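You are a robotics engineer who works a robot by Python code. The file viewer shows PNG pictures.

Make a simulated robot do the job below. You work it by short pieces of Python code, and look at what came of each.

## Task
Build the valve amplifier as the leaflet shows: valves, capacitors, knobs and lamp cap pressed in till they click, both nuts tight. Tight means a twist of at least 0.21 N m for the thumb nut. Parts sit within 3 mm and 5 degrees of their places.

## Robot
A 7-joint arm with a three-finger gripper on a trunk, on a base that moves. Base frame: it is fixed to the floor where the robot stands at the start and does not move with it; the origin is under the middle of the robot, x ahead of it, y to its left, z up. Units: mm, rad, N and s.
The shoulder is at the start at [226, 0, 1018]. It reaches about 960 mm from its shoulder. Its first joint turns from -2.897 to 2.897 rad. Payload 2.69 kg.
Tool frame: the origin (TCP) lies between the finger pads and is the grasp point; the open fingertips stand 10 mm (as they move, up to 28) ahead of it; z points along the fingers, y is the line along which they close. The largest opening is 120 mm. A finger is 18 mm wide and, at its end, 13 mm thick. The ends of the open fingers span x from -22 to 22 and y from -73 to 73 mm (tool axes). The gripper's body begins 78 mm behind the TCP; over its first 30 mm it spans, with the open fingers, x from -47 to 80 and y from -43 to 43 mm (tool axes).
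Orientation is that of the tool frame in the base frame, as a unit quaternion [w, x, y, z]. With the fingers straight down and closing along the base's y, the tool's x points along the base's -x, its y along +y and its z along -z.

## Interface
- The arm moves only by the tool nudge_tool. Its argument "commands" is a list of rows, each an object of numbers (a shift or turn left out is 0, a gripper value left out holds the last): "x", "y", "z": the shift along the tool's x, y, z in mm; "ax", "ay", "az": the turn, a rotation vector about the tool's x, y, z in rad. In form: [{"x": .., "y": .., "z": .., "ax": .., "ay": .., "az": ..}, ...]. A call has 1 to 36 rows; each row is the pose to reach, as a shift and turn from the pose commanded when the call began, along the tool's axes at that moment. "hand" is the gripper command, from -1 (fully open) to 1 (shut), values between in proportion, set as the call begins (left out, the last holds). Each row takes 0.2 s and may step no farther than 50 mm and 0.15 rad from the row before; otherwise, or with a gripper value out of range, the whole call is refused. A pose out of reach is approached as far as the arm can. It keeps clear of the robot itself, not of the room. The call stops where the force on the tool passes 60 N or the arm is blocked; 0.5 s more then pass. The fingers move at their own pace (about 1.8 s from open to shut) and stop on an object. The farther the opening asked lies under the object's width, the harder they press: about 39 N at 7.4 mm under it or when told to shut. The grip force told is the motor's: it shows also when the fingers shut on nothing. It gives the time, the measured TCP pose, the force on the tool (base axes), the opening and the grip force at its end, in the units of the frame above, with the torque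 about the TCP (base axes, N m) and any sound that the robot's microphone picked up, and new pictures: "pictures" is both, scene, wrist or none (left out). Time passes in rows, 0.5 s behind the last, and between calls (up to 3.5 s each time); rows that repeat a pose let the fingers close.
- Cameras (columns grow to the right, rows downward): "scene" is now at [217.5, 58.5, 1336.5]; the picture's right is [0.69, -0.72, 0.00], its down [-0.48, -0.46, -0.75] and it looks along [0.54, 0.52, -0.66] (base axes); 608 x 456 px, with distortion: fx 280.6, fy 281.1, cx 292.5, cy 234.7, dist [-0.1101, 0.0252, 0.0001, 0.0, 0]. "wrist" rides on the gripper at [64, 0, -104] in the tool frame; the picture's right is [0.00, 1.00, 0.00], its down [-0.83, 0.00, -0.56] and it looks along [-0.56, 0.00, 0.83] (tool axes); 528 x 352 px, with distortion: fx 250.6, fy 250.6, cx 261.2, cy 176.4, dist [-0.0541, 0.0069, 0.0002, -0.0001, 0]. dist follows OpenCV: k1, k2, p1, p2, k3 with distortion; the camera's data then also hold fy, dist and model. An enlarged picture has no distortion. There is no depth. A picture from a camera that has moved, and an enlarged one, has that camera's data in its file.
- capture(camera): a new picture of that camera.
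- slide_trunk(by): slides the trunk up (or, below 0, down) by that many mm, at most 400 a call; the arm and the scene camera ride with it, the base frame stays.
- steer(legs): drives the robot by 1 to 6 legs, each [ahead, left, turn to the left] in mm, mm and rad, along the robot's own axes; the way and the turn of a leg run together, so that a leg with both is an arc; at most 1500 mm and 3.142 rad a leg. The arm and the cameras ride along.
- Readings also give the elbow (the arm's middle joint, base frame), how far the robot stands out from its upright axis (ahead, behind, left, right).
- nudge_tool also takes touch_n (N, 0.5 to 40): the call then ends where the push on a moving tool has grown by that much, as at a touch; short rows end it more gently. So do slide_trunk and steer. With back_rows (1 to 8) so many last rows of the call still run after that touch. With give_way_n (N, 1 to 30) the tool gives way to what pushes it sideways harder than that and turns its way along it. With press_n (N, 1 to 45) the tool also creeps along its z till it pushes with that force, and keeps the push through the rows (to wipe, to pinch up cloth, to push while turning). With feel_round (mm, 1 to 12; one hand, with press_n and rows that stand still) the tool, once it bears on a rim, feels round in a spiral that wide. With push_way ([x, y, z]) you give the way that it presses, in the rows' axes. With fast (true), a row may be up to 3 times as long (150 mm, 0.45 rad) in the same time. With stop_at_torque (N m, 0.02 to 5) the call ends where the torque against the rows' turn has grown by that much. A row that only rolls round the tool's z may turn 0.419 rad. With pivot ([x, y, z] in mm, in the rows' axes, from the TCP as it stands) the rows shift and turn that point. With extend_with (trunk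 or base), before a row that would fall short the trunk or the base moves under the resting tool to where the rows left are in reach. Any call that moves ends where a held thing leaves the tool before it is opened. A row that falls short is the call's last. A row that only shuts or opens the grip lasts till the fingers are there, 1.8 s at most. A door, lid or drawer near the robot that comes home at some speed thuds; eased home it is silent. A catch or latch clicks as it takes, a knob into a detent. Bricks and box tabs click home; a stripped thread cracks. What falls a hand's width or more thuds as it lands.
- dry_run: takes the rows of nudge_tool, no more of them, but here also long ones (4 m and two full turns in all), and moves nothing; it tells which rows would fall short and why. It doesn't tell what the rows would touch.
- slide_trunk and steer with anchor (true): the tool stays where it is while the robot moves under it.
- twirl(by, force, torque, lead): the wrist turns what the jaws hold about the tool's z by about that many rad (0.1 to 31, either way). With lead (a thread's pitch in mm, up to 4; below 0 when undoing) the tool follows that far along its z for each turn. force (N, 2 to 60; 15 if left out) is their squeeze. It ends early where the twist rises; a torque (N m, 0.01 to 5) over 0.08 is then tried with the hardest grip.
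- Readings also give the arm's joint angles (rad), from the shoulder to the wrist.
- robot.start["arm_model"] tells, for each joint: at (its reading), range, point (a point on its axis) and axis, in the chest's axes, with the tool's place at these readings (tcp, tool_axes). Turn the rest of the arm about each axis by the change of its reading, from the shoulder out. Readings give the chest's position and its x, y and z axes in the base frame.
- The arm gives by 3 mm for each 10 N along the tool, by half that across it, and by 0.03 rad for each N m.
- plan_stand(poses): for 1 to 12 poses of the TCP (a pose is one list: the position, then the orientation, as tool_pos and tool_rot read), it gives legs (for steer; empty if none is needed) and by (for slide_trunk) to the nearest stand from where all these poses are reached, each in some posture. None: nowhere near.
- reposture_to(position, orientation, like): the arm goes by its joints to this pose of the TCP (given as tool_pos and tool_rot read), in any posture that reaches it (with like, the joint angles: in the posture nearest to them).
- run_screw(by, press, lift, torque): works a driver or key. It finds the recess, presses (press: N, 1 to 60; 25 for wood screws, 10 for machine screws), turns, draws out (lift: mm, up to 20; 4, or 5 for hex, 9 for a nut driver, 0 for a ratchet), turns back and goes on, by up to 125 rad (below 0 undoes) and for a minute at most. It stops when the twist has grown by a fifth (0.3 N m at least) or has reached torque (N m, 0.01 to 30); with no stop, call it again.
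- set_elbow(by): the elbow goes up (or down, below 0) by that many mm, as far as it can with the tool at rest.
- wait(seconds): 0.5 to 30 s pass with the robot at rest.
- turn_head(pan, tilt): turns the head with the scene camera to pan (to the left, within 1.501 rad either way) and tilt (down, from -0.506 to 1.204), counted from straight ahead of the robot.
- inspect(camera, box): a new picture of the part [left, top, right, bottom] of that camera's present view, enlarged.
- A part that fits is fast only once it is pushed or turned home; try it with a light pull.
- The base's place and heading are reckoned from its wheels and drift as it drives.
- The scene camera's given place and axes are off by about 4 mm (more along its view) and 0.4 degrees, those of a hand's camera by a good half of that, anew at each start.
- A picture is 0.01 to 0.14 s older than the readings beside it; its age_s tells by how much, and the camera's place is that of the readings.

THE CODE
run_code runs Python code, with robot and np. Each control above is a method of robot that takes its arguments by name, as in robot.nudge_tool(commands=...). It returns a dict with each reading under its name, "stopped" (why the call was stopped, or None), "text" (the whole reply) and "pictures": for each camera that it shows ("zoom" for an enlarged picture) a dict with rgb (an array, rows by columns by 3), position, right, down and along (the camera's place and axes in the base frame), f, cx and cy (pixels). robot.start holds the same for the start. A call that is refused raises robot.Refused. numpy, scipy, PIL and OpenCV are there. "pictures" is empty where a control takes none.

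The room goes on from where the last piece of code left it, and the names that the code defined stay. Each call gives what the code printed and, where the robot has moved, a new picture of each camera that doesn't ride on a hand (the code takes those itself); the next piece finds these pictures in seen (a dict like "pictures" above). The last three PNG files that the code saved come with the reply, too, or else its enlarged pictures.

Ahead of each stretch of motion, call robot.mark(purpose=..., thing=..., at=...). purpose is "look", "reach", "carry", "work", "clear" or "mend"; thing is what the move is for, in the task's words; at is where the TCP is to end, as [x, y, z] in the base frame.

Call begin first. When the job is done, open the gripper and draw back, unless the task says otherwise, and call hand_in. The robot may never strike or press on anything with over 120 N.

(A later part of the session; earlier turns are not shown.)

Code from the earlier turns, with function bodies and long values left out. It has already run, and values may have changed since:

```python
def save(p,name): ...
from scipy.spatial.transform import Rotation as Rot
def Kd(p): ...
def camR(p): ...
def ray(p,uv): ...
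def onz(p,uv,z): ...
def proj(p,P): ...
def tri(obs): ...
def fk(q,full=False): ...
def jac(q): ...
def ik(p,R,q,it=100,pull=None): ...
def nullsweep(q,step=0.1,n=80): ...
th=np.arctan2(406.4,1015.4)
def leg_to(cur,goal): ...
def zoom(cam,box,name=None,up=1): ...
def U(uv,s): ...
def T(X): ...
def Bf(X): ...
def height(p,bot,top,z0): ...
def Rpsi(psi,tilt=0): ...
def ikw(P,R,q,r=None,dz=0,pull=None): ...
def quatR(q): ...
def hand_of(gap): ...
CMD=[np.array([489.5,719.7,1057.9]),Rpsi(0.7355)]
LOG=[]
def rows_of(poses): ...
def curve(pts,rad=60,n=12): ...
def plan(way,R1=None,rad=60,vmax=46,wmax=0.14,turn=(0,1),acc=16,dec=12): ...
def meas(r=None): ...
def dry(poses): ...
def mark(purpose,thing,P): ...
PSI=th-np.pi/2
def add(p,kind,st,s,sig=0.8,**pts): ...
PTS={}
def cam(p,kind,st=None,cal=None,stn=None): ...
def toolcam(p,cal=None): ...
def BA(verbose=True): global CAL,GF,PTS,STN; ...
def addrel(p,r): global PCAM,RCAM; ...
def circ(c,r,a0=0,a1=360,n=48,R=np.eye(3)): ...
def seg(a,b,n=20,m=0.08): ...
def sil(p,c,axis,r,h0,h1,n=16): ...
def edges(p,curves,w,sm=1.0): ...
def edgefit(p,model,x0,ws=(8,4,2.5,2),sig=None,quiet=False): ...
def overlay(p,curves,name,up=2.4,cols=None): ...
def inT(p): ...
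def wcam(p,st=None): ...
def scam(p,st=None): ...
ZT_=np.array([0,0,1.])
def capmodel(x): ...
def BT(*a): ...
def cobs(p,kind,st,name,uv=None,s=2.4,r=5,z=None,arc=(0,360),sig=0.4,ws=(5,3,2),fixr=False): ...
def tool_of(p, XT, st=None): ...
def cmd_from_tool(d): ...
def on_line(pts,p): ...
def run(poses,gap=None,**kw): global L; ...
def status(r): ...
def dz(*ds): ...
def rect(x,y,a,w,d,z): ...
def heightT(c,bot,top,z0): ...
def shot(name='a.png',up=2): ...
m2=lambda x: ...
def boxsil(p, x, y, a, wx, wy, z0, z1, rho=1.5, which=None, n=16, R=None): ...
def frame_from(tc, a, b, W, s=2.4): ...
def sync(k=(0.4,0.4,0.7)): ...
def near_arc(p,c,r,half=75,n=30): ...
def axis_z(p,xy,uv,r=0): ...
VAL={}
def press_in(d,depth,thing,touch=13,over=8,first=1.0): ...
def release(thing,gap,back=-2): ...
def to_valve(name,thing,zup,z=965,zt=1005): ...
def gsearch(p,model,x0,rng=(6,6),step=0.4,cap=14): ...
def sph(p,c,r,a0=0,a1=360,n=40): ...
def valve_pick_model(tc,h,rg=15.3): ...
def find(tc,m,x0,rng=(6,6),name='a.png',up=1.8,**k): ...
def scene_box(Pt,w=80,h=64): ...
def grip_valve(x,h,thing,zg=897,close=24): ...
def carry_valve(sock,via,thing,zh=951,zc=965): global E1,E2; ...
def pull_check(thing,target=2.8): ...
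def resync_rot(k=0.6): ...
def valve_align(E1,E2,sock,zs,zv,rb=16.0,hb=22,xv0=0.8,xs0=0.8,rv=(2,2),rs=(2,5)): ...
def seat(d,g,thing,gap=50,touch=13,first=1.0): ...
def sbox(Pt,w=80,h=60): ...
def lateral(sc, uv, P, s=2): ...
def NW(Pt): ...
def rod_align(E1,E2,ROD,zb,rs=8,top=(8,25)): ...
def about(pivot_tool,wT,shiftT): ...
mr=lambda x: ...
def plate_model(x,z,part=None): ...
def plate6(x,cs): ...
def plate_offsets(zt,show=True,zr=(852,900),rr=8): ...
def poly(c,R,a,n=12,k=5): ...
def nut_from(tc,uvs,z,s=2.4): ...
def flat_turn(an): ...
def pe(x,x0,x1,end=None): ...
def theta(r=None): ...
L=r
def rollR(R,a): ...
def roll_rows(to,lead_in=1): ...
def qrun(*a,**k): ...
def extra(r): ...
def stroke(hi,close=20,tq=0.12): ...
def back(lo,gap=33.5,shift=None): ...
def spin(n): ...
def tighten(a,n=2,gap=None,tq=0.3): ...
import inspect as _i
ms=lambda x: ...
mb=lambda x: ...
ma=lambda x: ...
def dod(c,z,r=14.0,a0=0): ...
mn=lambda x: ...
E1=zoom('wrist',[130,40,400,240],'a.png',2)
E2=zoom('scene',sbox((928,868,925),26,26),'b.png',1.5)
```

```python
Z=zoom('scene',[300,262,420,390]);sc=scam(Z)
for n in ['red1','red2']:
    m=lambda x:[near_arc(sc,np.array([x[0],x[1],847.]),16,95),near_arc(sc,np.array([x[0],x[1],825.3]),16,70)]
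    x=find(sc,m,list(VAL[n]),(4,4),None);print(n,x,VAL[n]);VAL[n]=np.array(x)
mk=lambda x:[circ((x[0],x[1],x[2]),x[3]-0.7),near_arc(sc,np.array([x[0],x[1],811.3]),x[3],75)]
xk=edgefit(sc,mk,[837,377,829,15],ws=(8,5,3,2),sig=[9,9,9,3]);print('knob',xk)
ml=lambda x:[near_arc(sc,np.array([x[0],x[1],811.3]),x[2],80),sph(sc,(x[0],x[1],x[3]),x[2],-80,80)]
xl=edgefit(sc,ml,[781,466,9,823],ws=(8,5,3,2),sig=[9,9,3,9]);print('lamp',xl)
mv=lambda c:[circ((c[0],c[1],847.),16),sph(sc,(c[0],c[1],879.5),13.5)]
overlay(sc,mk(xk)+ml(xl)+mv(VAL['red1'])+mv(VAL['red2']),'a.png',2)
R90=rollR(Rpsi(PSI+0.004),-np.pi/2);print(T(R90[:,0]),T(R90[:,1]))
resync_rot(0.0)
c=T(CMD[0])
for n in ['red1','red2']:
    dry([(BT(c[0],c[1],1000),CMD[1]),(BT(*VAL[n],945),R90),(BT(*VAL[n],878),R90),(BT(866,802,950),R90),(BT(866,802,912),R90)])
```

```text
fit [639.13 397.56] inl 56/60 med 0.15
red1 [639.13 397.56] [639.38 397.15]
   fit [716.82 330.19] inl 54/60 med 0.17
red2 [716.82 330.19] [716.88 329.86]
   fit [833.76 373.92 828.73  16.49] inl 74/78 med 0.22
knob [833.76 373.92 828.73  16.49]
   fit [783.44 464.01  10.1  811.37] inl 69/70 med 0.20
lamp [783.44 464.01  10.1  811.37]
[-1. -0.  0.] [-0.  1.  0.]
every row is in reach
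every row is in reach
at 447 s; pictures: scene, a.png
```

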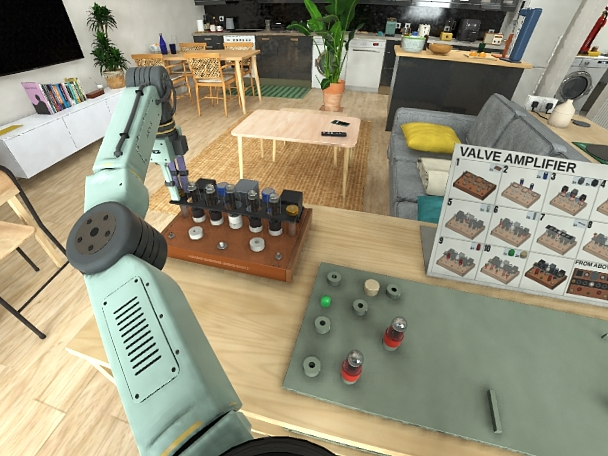

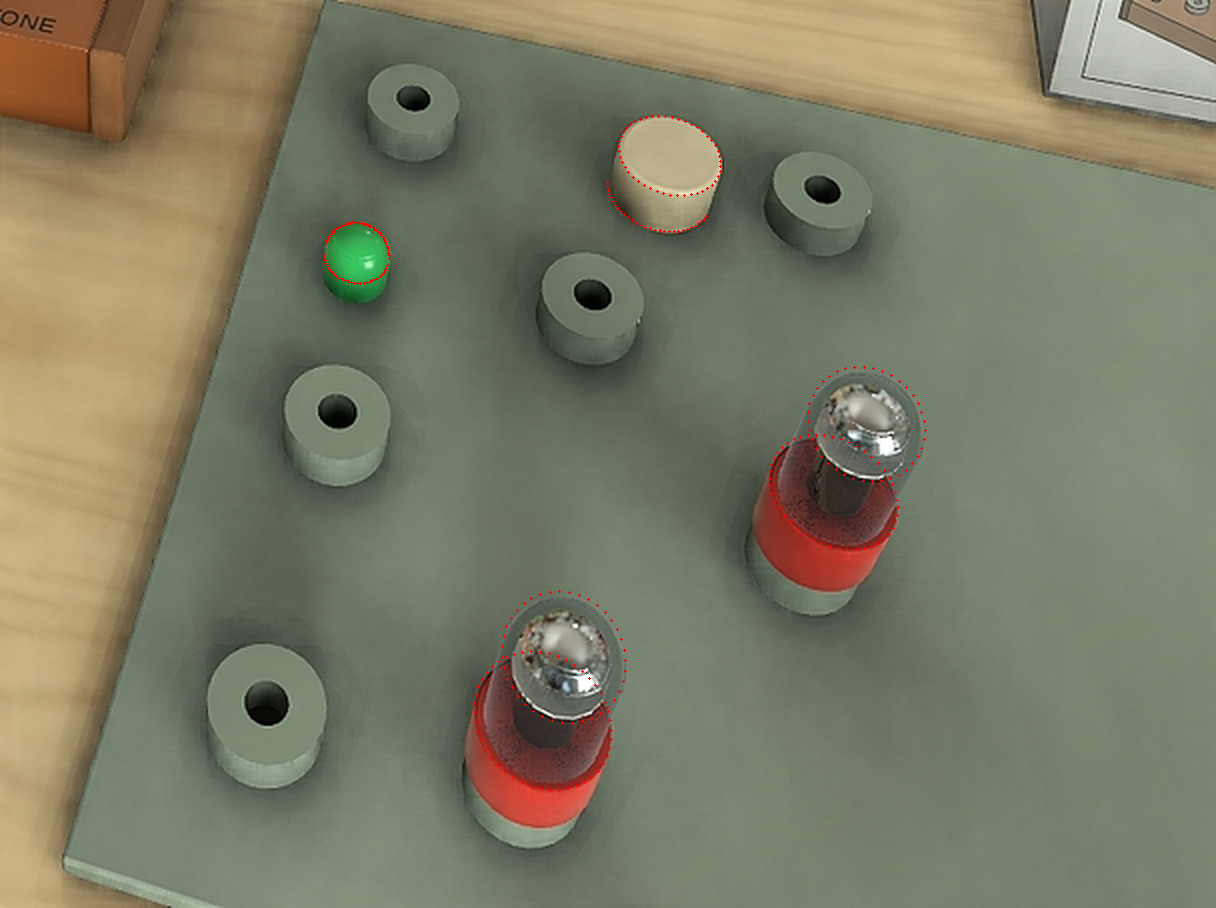

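```python
release('thumb nut',42);resync_rot(1.0);sync((0.6,0.6,0.7))
c=T(CMD[0]);v=VAL['red1']
way=[BT(c[0],c[1],1005),BT(820,690,1005),BT(v[0]+12,v[1]+20,975),BT(v[0],v[1],935)]
poses=plan(way,R90,rad=40,turn=(0.14,0.88),dec=9);print(len(poses));print(np.array([T(a) for a,b in poses[:6]]).round())
mark('reach','red valve',BT(v[0],v[1],877))
r=run(poses,gap=46);sync()
p=zoom('wrist',[180,50,350,200],'a.png',2);tc=toolcam(p);h=CMD[0][2]
```

```text
t 447.7 T [929.7 868.5 938.5] meas-cmd [ 2.1 -0.5 -0.6] rot [ 4. -2. 13.] F [-0.4  0.5 -0.9] M [0.03 0.02 0.02] gap 41.7 grip 0.2 trunk 56.0 q [-0.66  1.73  1.18  0.7  -1.36 -1.94  1.76]
18
[[ 929.  869.  948.]
 [ 929.  868.  972.]
 [ 917.  850. 1002.]
 [ 895.  813. 1005.]
 [ 872.  776. 1005.]
 [ 850.  739. 1005.]]
t 451.8 T [636.6 396.8 935.3] meas-cmd [-2.5 -0.8  0.3] rot [ 2. -2. -6.] F [-0.5 -0.7 -0.4] M [0.04 0.01 0.01] gap 45.4 grip 0.0 trunk 56.0 q [-0.88  1.96  0.95  2.48 -2.28 -1.61 -1.37]
at 452 s; pictures: scene, a.png
```

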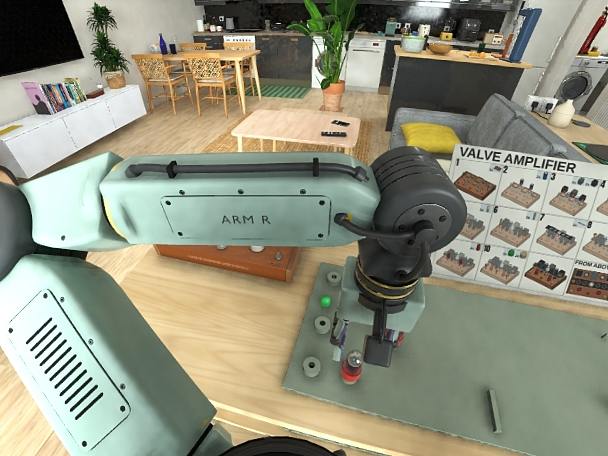

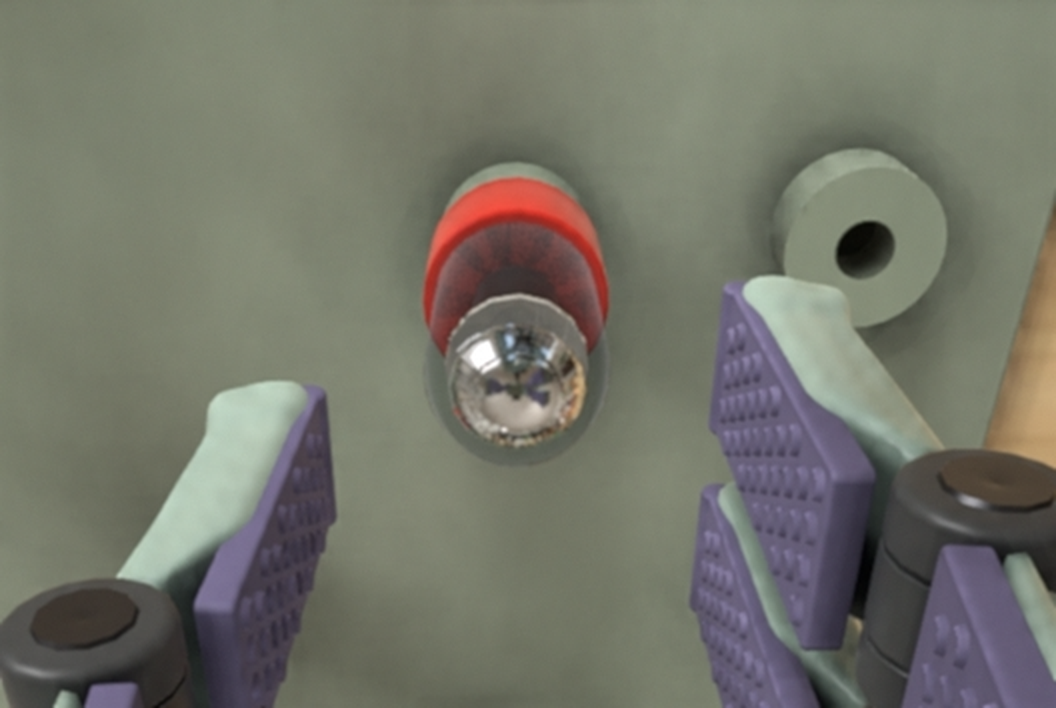

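```python
def red_model(tc,h): return lambda x:[circ((x[0],x[1],h-847),16,-100,-60,10),circ((x[0],x[1],h-847),16,60,100,10),circ((x[0],x[1],h-825.3),16,-50,50,24),sph(tc,(x[0],x[1],h-877.5),13.5,110,250,24)]
x=find(tc,red_model(tc,h),[0,0],(5,4),'a.png',2);print(x)
```

```text
fit [-2.92 -0.08] inl 59/68 med 0.24
[-2.92 -0.08]
at 452 s; pictures: a.png
```

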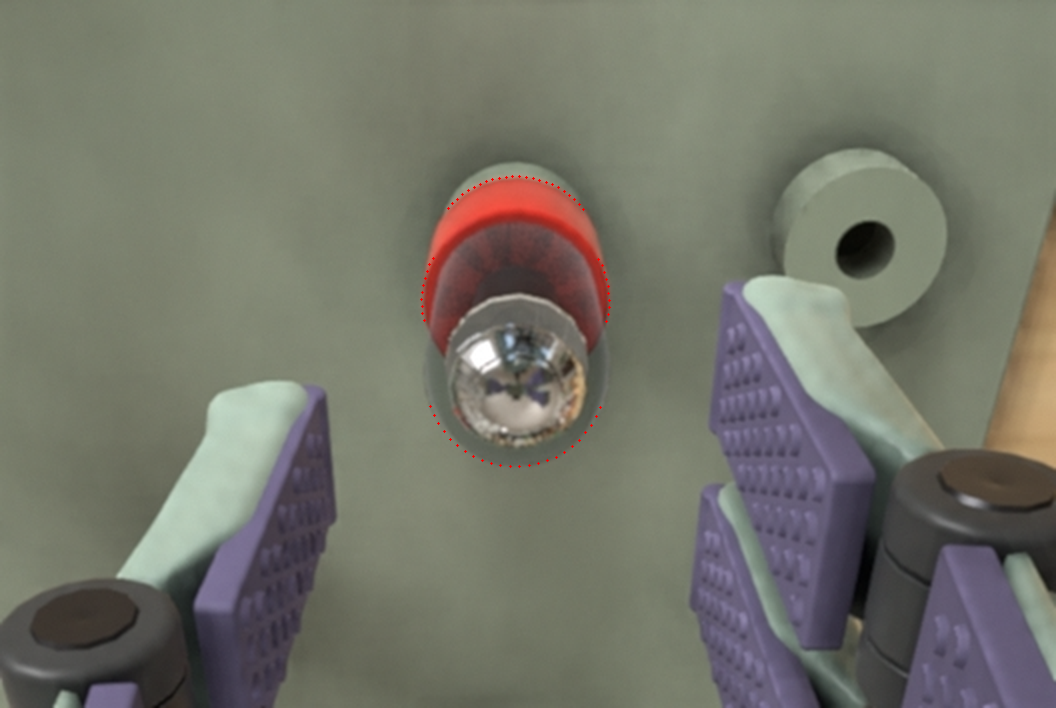

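```python
grip_valve(x,h,'red valve',zg=876.5,close=20.5)
zg=meas()[0][2]
p=zoom('wrist',[150,60,380,240],'a.png',2)
```

```text
t 453.1 T [640.6 398.7 876.5] meas-cmd [-1.2  1.5 -0. ] rot [-0. -0. -4.] F [-0.3  0.  -0.9] M [-0.01 -0.02  0.01] gap 45.4 grip 0.0 trunk 56.0 q [-0.84  1.84  1.12  2.56 -2.09 -1.58 -1.43]
t 454.3 T [640.6 398.4 876.8] meas-cmd [-1.2  1.2  0.3] rot [-0. -0. -4.] F [ 0.2 -0.4  0. ] M [-0.02  0.02  0.04] gap 27.5 grip 29.6 trunk 56.0 q [-0.84  1.84  1.12  2.56 -2.09 -1.58 -1.43]
at 454 s; pictures: scene, a.png
```

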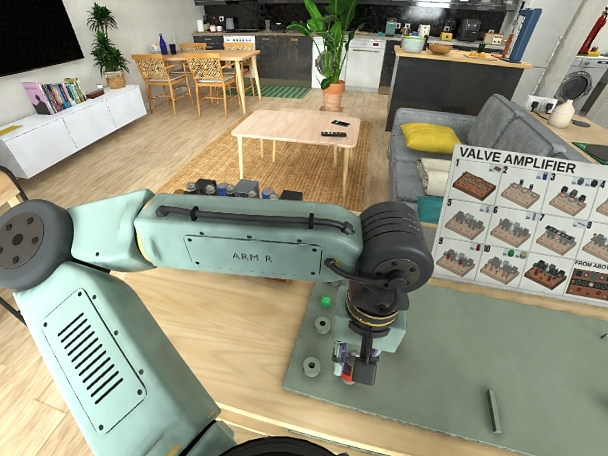

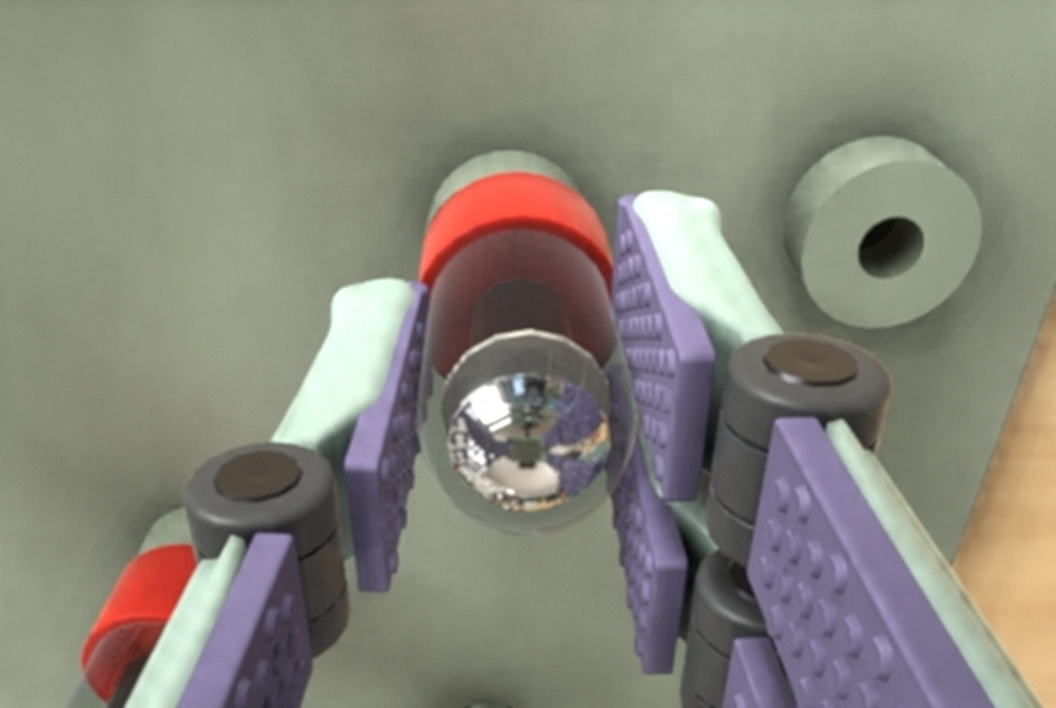

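```python
def carry_red(sock,via,zh=931,zc=950):
    global E1,E2
    c=T(CMD[0]);s=T(PTS[sock]);P=BT(s[0]+0.3,s[1],zh)
    ps=plan([BT(c[0],c[1],zc)]+[BT(*v) for v in via]+[P+[0,0,14],P],rad=35,acc=8,dec=7);mark('carry','red valve',P);run(ps)
    E1=zoom('wrist',[205,60,320,150],'a.png',2);E2=zoom('scene',sbox(s+[0,0,20],50,40),'b.png',2)
carry_red('FL',[(820,735,955)])
```

```text
t 458.3 T [867.2 802.8 932.1] meas-cmd [0.7 0.6 1.1] rot [-0. -0. -4.] F [0.6 0.5 0.2] M [-0.02  0.01 -0.01] gap 27.5 grip 29.2 trunk 56.0 q [-0.99  1.82  1.38  1.32 -1.77 -1.82 -0.02]
at 458 s; pictures: scene, a.png, b.png
```

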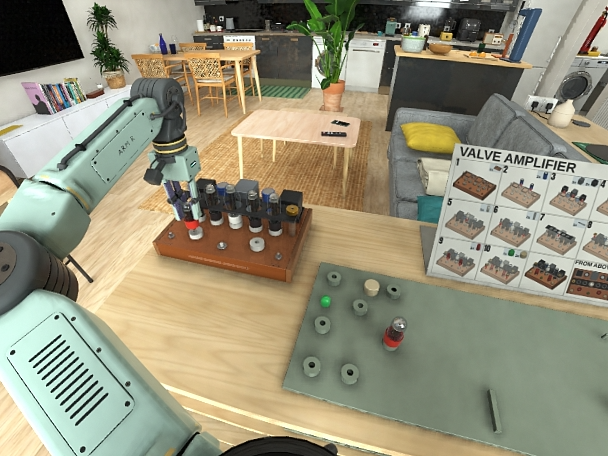

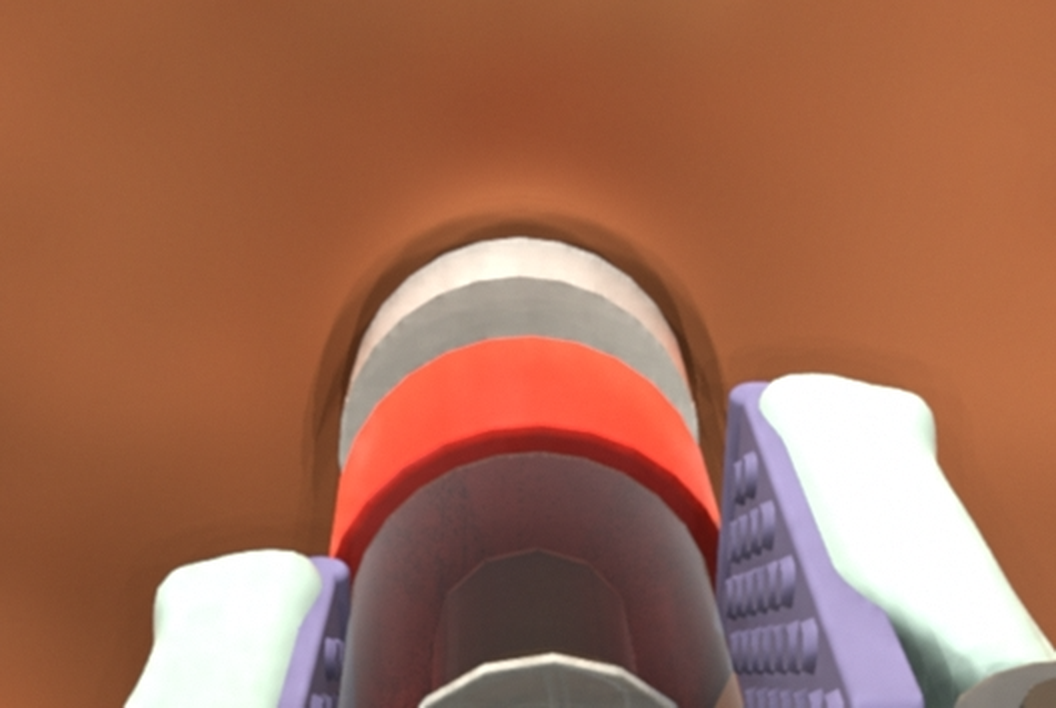

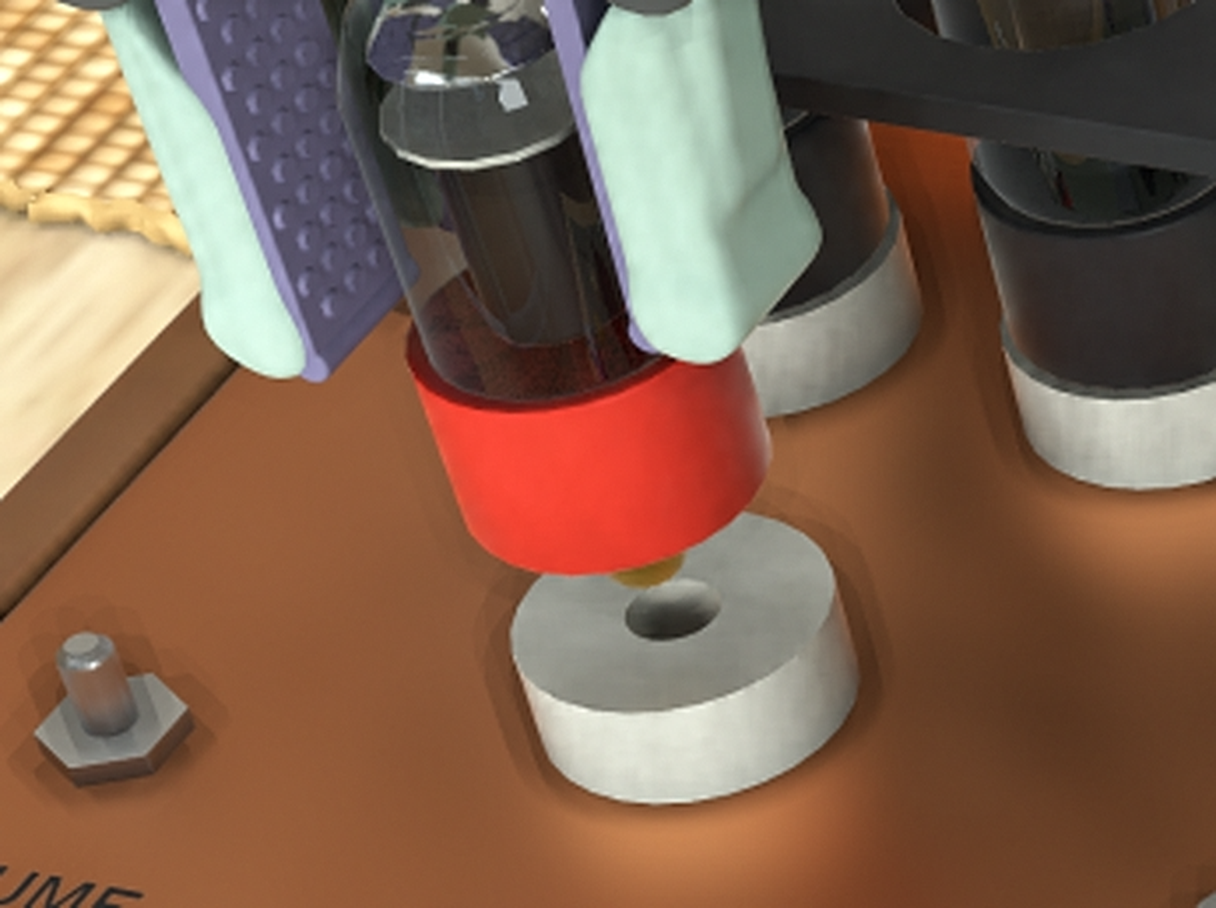

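```python
def joint_solve(tc,sc,Aw,Bw,As,Bs,Rt):
    # Aw,Bw: held part and target in tool frame (assumed depths); As,Bs: the same in the scene (T frame). returns target-minus-part in the tool frame
    rows=[];rhs=[]
    for camp,A,B,M,w in [(np.array(tc['position']),Aw,Bw,np.eye(3),1.0),(np.array(sc['position']),As,Bs,Rt,1.0)]:
        A=np.array(A,float);B=np.array(B,float);d=(B-camp)/np.linalg.norm(B-camp);e1=np.cross(d,[0,0,1.]);e1/=np.linalg.norm(e1);e2=np.cross(d,e1)
        for e in(e1,e2): rows.append(w*(e@M));rhs.append(w*(e@(B-A)))
    rows=np.array(rows);rhs=np.array(rhs);s=np.linalg.lstsq(rows,rhs,rcond=None)[0];print('  joint',s.round(2),'res',(rows@s-rhs).round(2));return s
def RT(): R=meas()[1];return np.c_[T(R[:,0]),T(R[:,1]),T(R[:,2])]
def red_align(sock,zv):
    tc=toolcam(E1);sc=scam(E2);s=T(PTS[sock]);h=meas()[0][2];zs=h-860.5
    m=lambda x:[circ((x[0],x[1],zv),16,-65,65),circ((x[0],x[1],zv-22),16,-70,70)]
    xv=find(tc,m,[0.3,0.3],(2,2),None);xv=edgefit(tc,lambda x:m(x)[:1],xv,ws=(2,),quiet=True)
    ms=lambda x:[circ((x[0],x[1],zs),17.1,-60,60),circ((x[0],x[1],zs+11.7),17.1,-55,55)]
    xs=find(tc,ms,[0,0],(3,5),None);xs=edgefit(tc,lambda x:ms(x)[:1],xs,ws=(2,),quiet=True);overlay(tc,ms(xs)+m(xv),'a.png',1.6)
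    ms2=lambda x:[near_arc(sc,np.array([x[0],x[1],s[2]]),17.1,110),circ((x[0],x[1],s[2]),4.8)]
    ys=find(sc,ms2,s[:2],(4,4),None);zb=s[2]+zs-zv
    m2=lambda x:[near_arc(sc,np.array([x[0],x[1],zb]),16,80)]+sil(sc,[x[0],x[1],zb],ZT_,16,2,17)
    yv=find(sc,m2,list(ys),(5,4),None);overlay(sc,m2(yv)+ms2(ys),'b.png',1.3)
    print('wrist',xs-xv,'scene',ys-yv,'nominal gap',zs-zv)
    return joint_solve(tc,sc,[*xv,zv],[*xs,zs],[*yv,zb],[*ys,s[2]],RT())
d=red_align('FL',zg-825.3)
```

```text
Traceback (most recent call last):
  File "code139", line 21, in <module>
    d=red_align('FL',zg-825.3)
  File "code139", line 10, in red_align
    tc=toolcam(E1);sc=scam(E2);s=T(PTS[sock]);h=meas()[0][2];zs=h-860.5
                      ~~~~^^^^
  File "code19", line 45, in scam
    def scam(p,st=None): return inT(cam(p,'s',st))
                                ~~~^^^^^^^^^^^^^^^
  File "code19", line 42, in inT
    for k in('position','right','down','along'): q[k]=RT.T@np.array(p[k],float)
                                                      ^^^^
AttributeError: 'function' object has no attribute 'T'
at 458 s; pictures: none, as the robot has not moved
```

```python
toolR=RT
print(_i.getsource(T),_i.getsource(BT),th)
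RT=Rot.from_rotvec([0,0,th]).as_matrix()
print(T(PTS['FL']),T(meas()[0]))
src=_i.getsource(red_align).replace('RT())','toolR())');exec(src)
d=red_align('FL',zg-825.3)
```

```text
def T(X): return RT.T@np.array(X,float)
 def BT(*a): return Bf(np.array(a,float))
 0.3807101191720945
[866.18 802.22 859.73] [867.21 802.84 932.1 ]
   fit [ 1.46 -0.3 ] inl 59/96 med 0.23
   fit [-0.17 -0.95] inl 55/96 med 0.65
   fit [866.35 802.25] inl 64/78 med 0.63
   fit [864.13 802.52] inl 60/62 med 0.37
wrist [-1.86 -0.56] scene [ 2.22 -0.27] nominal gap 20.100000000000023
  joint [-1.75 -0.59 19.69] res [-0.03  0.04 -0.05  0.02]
at 458 s; pictures: a.png, b.png
```

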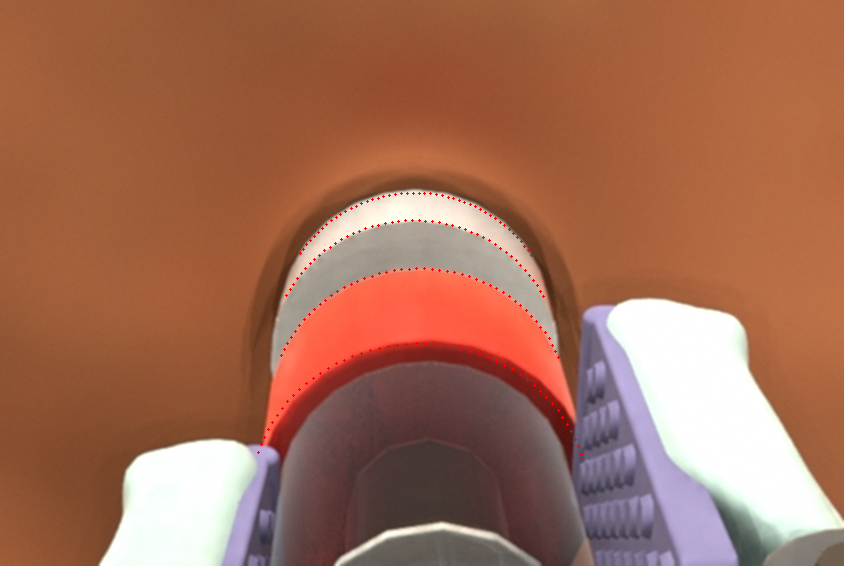

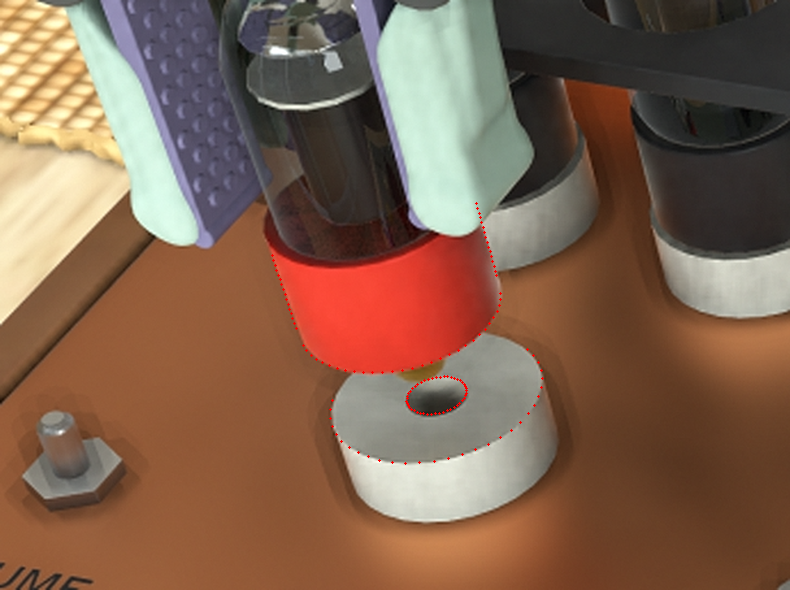

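```python
seat([-2.0,-0.4],19.7,'red valve',gap=44)
E2=zoom('scene',sbox((866,802,885),60,50),'b.png',1.6)
```

```text
t 460.8 T [868.8 800.6 913.6] meas-cmd [ 0.3 -1.2  0. ] rot [ 9.  4. -6.] F [-2.7 -4.1  2. ] M [0.06 0.13 0.05] gap 27.5 grip 29.4 trunk 55.0 q [-0.99  1.79  1.4   1.34 -1.75 -1.79 -0.03]
  >> heard: snap
  >> stopped in row 9: the force on the tool changed by as much as was asked; the commanded pose now lies on the row's line, as far along as the tool got
t 461.4 T [868.9 800.7 913.6] meas-cmd [ 0.4 -1.2 -2.2] rot [ 5.  7. -4.] F [-3.9 -4.  -4.1] M [0.21 0.04 0.03] gap 27.5 grip 29.7 trunk 55.0 q [-0.99  1.79  1.4   1.34 -1.75 -1.79 -0.03]
   pull -4.1 held
t 462.6 T [868.8 800.5 913.7] meas-cmd [ 0.4 -1.4 -2.1] rot [ 7.  7. -4.] F [-0.3 -0.3 -0.2] M [ 0.01 -0.   -0.02] gap 44.5 grip 0.0 trunk 55.0 q [-0.99  1.79  1.4   1.34 -1.75 -1.79 -0.03]
at 463 s; pictures: scene, b.png
```

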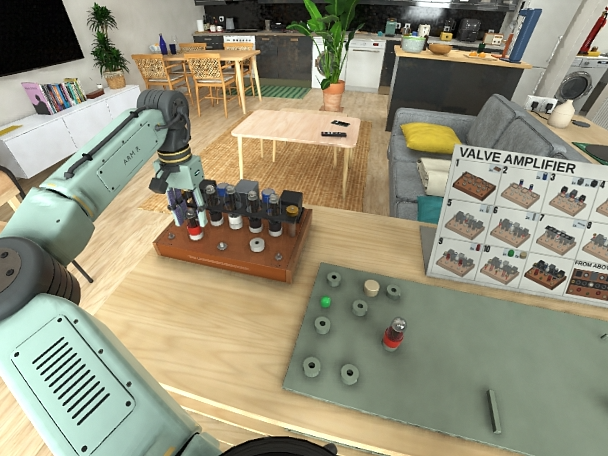

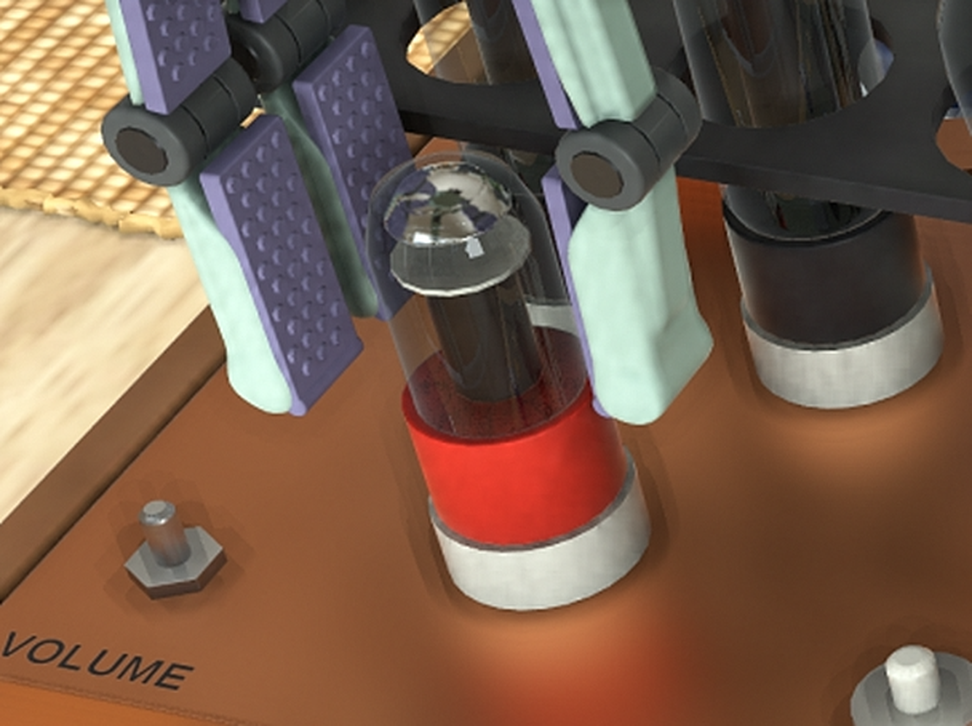

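```python
sync((0.4,0.4,0.5));c=T(CMD[0]);v=VAL['red2']
way=[BT(c[0]-1,c[1],972),BT(v[0]+12,v[1]+35,968),BT(v[0]+1.5,v[1],935)]
poses=plan(way,R90,rad=28,turn=(0.14,0.88),dec=9);print(len(poses));print(np.array([T(a) for a,b in poses[:5]]).round())
mark('reach','red valve',BT(v[0],v[1],877))
r=run(poses);sync()
p=zoom('wrist',[180,50,350,200]);tc=toolcam(p);h=CMD[0][2]
x=find(tc,red_model(tc,h),[0,0],(5,4),'a.png',1.6);print(x)
```

```text
16
[[868. 801. 924.]
 [868. 801. 949.]
 [859. 775. 972.]
 [846. 732. 971.]
 [832. 689. 971.]]
t 466.3 T [717.9 333.3 935.2] meas-cmd [-0.5  3.1  0.2] rot [ 1.  4. -4.] F [ 0.1 -0.  -0.4] M [ 0.04 -0.01  0.  ] gap 44.5 grip 0.1 trunk 55.0 q [-0.55  1.96  1.16  2.22 -2.13 -1.64 -1.42]
   fit [-0.09 -4.15] inl 59/68 med 0.32
[-0.09 -4.15]
at 466 s; pictures: scene, a.png
```

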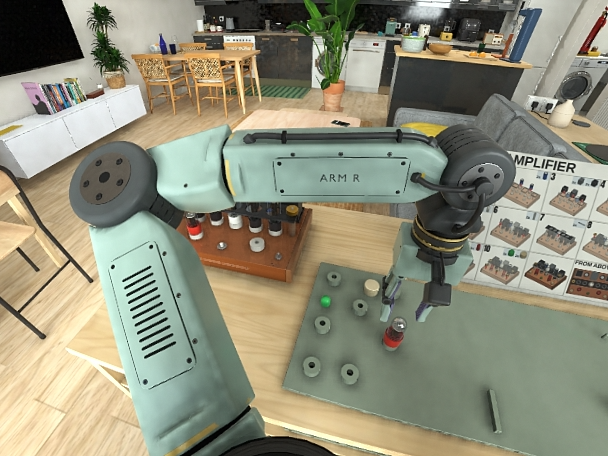

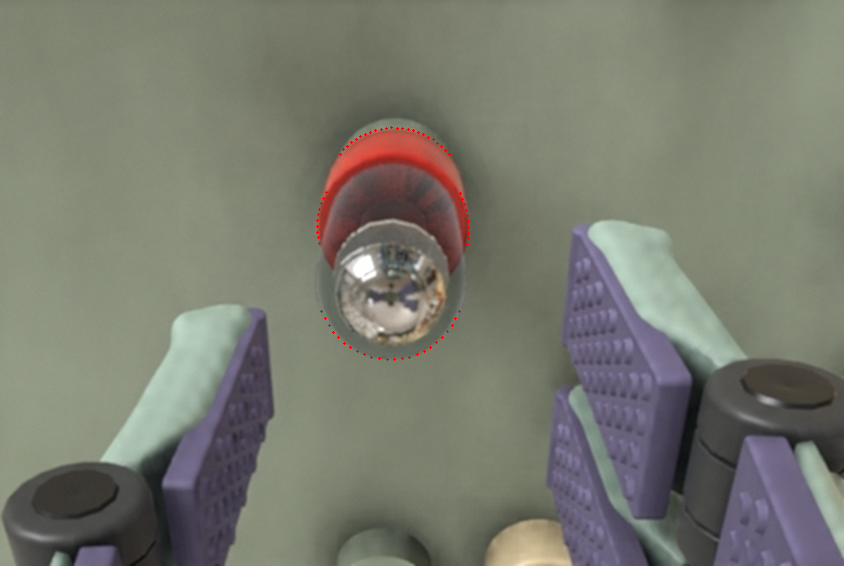

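```python
grip_valve([x[0]+0.3,x[1]-0.5],h,'red valve',zg=876.5,close=20.5)
zg=meas()[0][2];assert 26<L['finger_gap']<29
carry_red('FR',[(835,590,955)])
d=red_align('FR',zg-825.3)
```

```text
t 467.8 T [717.4 328.4 876.2] meas-cmd [-1.3  1.6 -0.3] rot [-1.  4. -4.] F [ 0.3 -0.6 -1.1] M [-0.02  0.02  0.05] gap 44.5 grip 0.0 trunk 55.0 q [-0.52  1.9   1.3   2.3  -2.   -1.55 -1.46]
t 468.9 T [717.4 328.4 876.1] meas-cmd [-1.3  1.6 -0.4] rot [-1.  4. -4.] F [ 0.  -0.1  0.2] M [ 0.03 -0.01  0.  ] gap 27.7 grip 29.9 trunk 55.0 q [-0.52  1.9   1.3   2.3  -2.   -1.55 -1.46]
t 472.3 T [866.8 642.6 931. ] meas-cmd [-0.2  0.3  0. ] rot [ 1.  4. -4.] F [-0.6  0.4  0. ] M [0.01 0.02 0.  ] gap 27.7 grip 30.6 trunk 55.0 q [-0.92  1.82  1.32  1.67 -1.86 -1.79 -0.46]
   fit [-0.54  0.42] inl 69/96 med 0.38
   fit [-0.8  -0.57] inl 71/96 med 0.55
   fit [866.72 642.37] inl 55/78 med 0.63
   fit [866.22 643.04] inl 55/62 med 0.16
wrist [-0.28 -1.02] scene [ 0.5  -0.67] nominal gap 19.699999999999932
  joint [-0.03 -0.98 19.11] res [ 0.04 -0.03  0.04 -0.01]
at 472 s; pictures: scene, a.png, b.png
```

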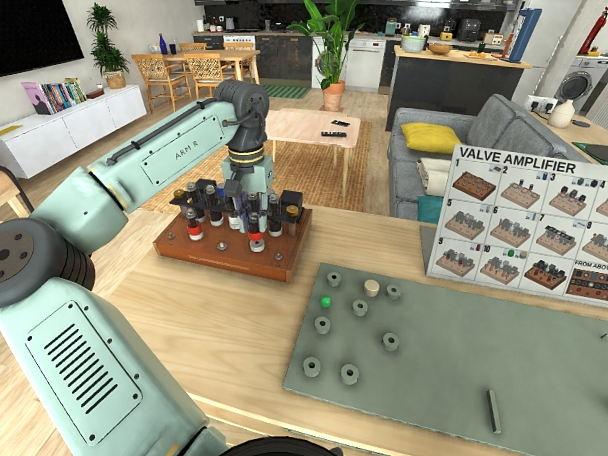

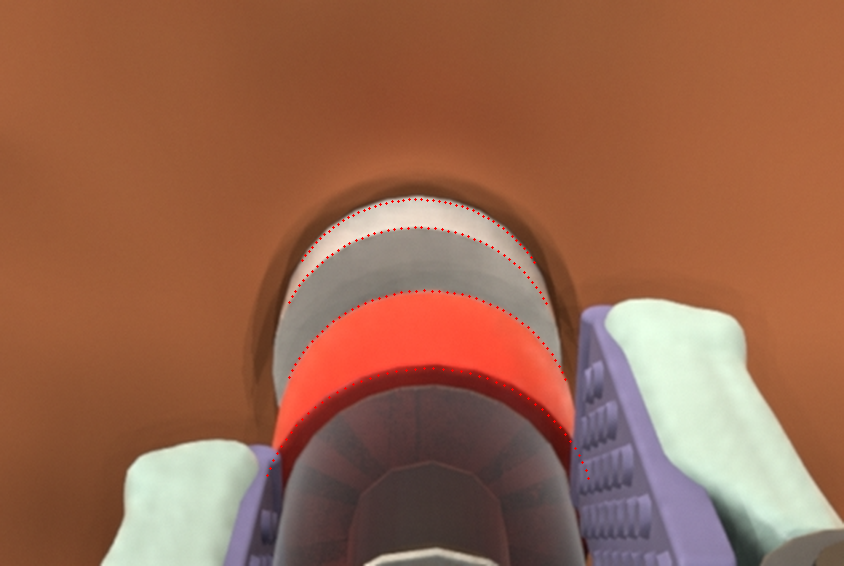

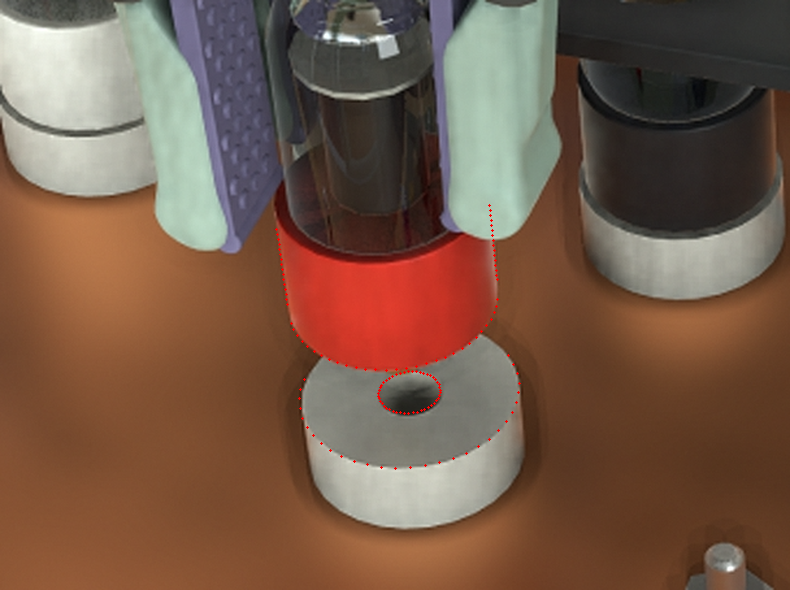

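```python
seat([-0.1,-1.1],19.1,'red valve',gap=44)
E2=zoom('scene',sbox((866,642,885),60,50),'b.png',1.6)
Z=zoom('scene',[300,270,400,330]);sc=scam(Z)
ml=lambda x:[near_arc(sc,np.array([x[0],x[1],811.3]),x[2],70),sph(sc,(x[0],x[1],x[3]),x[2],-90,90)]+sil(sc,(x[0],x[1],0),ZT_,x[2],812,820,6)
c=onz(sc,(152,156),815);print(c)
xl=edgefit(sc,ml,[776.5,464.3,9.8,820],ws=(6,4,3,2),sig=[9,9,3,9]);print('lamp',xl)
xk=edgefit(sc,mk,[833.8,373.9,828.7,16.3],ws=(4,3,2),sig=[9,9,9,3]);print('knob',xk)
overlay(sc,ml(xl)+mk(xk),'a.png',2)
```

```text
t 474.7 T [866.5 641.9 912.4] meas-cmd [-0.5  0.6  0. ] rot [-1.  6. -4.] F [-3.5 -3.1  2.8] M [-0.06  0.04  0.02] gap 27.7 grip 29.9 trunk 54.0 q [-0.93  1.8   1.35  1.7  -1.84 -1.76 -0.46]
  >> heard: snap
  >> stopped in row 9: the force on the tool changed by as much as was asked; the commanded pose now lies on the row's line, as far along as the tool got
t 475.4 T [866.5 641.9 912.4] meas-cmd [-0.5  0.6 -2.5] rot [-1.  6. -4.] F [-3.2 -4.  -4.1] M [0.01 0.04 0.03] gap 27.7 grip 29.9 trunk 54.0 q [-0.93  1.8   1.34  1.7  -1.84 -1.76 -0.46]
   pull -4.1 held
t 476.8 T [866.5 641.8 912.4] meas-cmd [-0.5  0.5 -2.5] rot [-3.  7. -4.] F [-0.  -0.2 -0.3] M [ 0.04 -0.01  0.  ] gap 43.9 grip 0.1 trunk 54.0 q [-0.93  1.8   1.34  1.7  -1.83 -1.76 -0.46]
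[811.08 468.69 815.  ]
   fit [776.27 463.42   9.96 821.55] inl 82/82 med 0.13
lamp [776.27 463.42   9.96 821.55]
   fit [833.59 373.73 828.94  16.49] inl 73/78 med 0.22
knob [833.59 373.73 828.94  16.49]
at 477 s; pictures: scene, b.png, a.png
```

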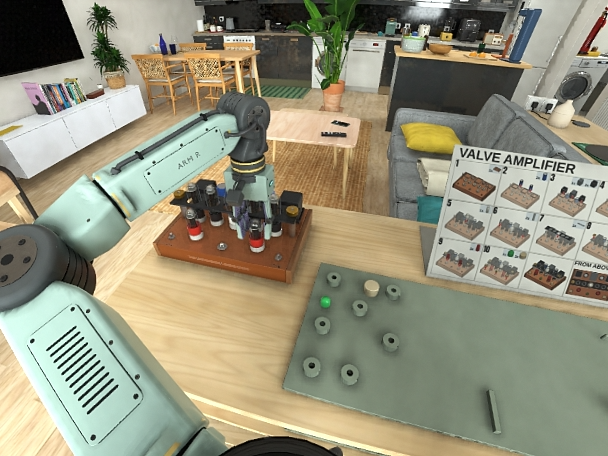

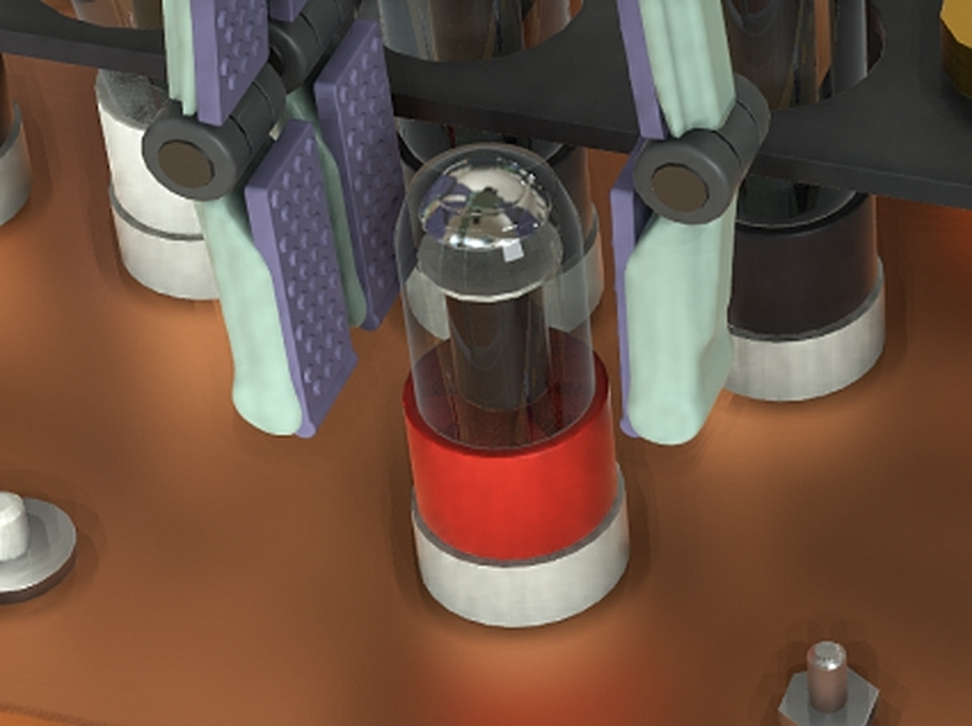

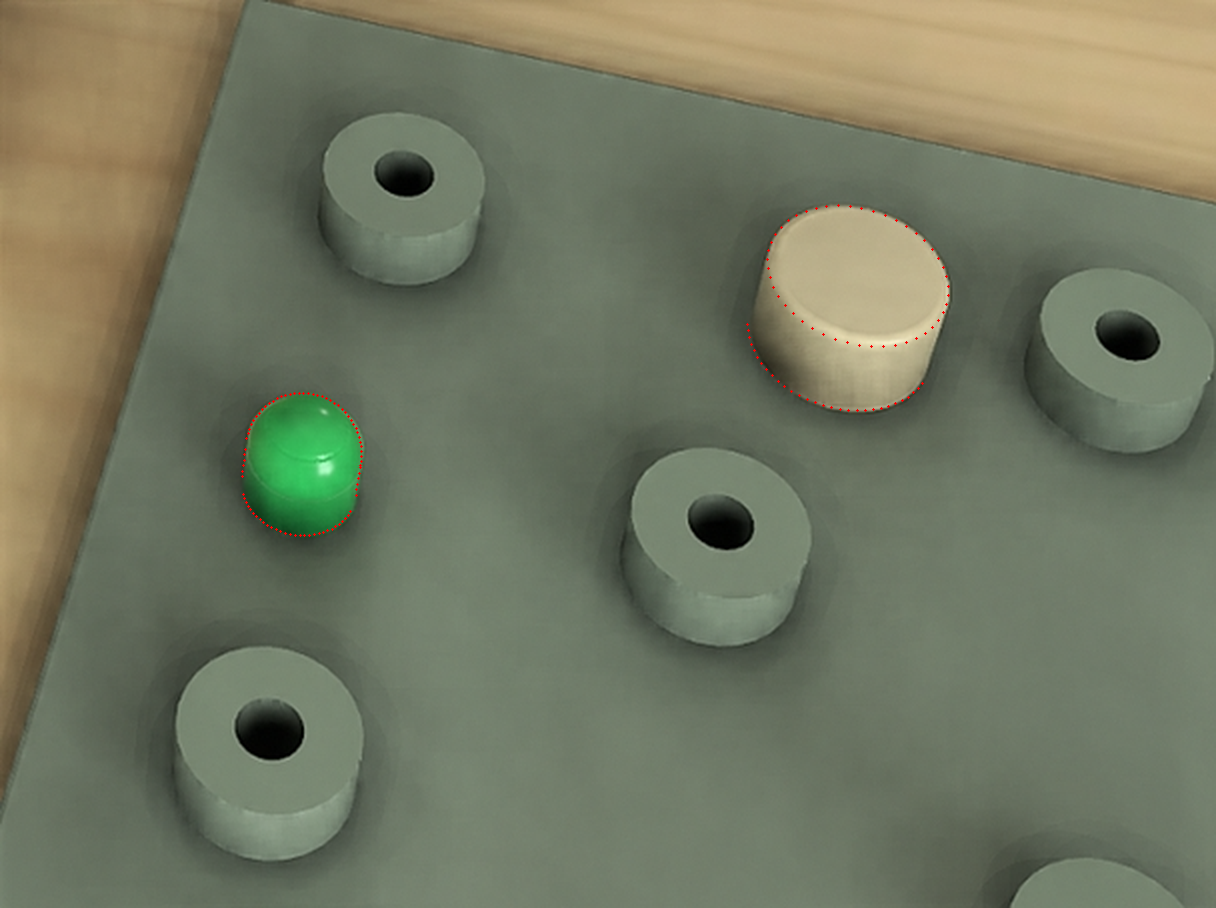

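```python
sync((0.4,0.4,0.5));c=T(CMD[0]);v=xl[:2]
way=[BT(c[0]-1,c[1],972),BT(v[0]+10,v[1]+25,950),BT(v[0]+1,v[1]-1.5,885)]
poses=plan(way,R90,rad=28,turn=(0.14,0.88),dec=8);print(len(poses));print(np.array([T(a) for a,b in poses[:5]]).round())
mark('reach','lamp cap',BT(v[0],v[1],841))
r=run(poses,gap=38);sync()
p=zoom('wrist',[190,55,335,165]);tc=toolcam(p);h=CMD[0][2]
mlw=lambda x:[circ((x[0],x[1],h-811.3),10,-70,70,30),sph(tc,(x[0],x[1],h-821.5),10,100,260,30)]
x=find(tc,mlw,[0,0],(5,5),'a.png',1.8);print(x)
```

```text
11
[[867. 641. 922.]
 [866. 641. 945.]
 [856. 623. 969.]
 [837. 586. 964.]
 [817. 548. 959.]]
t 479.4 T [775.9 462.7 886.1] meas-cmd [-1.4  0.8  1.1] rot [-1.  6. -4.] F [-0.5 -0.4  0.2] M [ 0.01 -0.01  0.  ] gap 38.1 grip 0.1 trunk 54.0 q [-0.85  1.86  1.31  2.18 -1.96 -1.61 -1.02]
   fit [-1.91  1.24] inl 52/60 med 0.27
[-1.91  1.24]
at 479 s; pictures: scene, a.png
```

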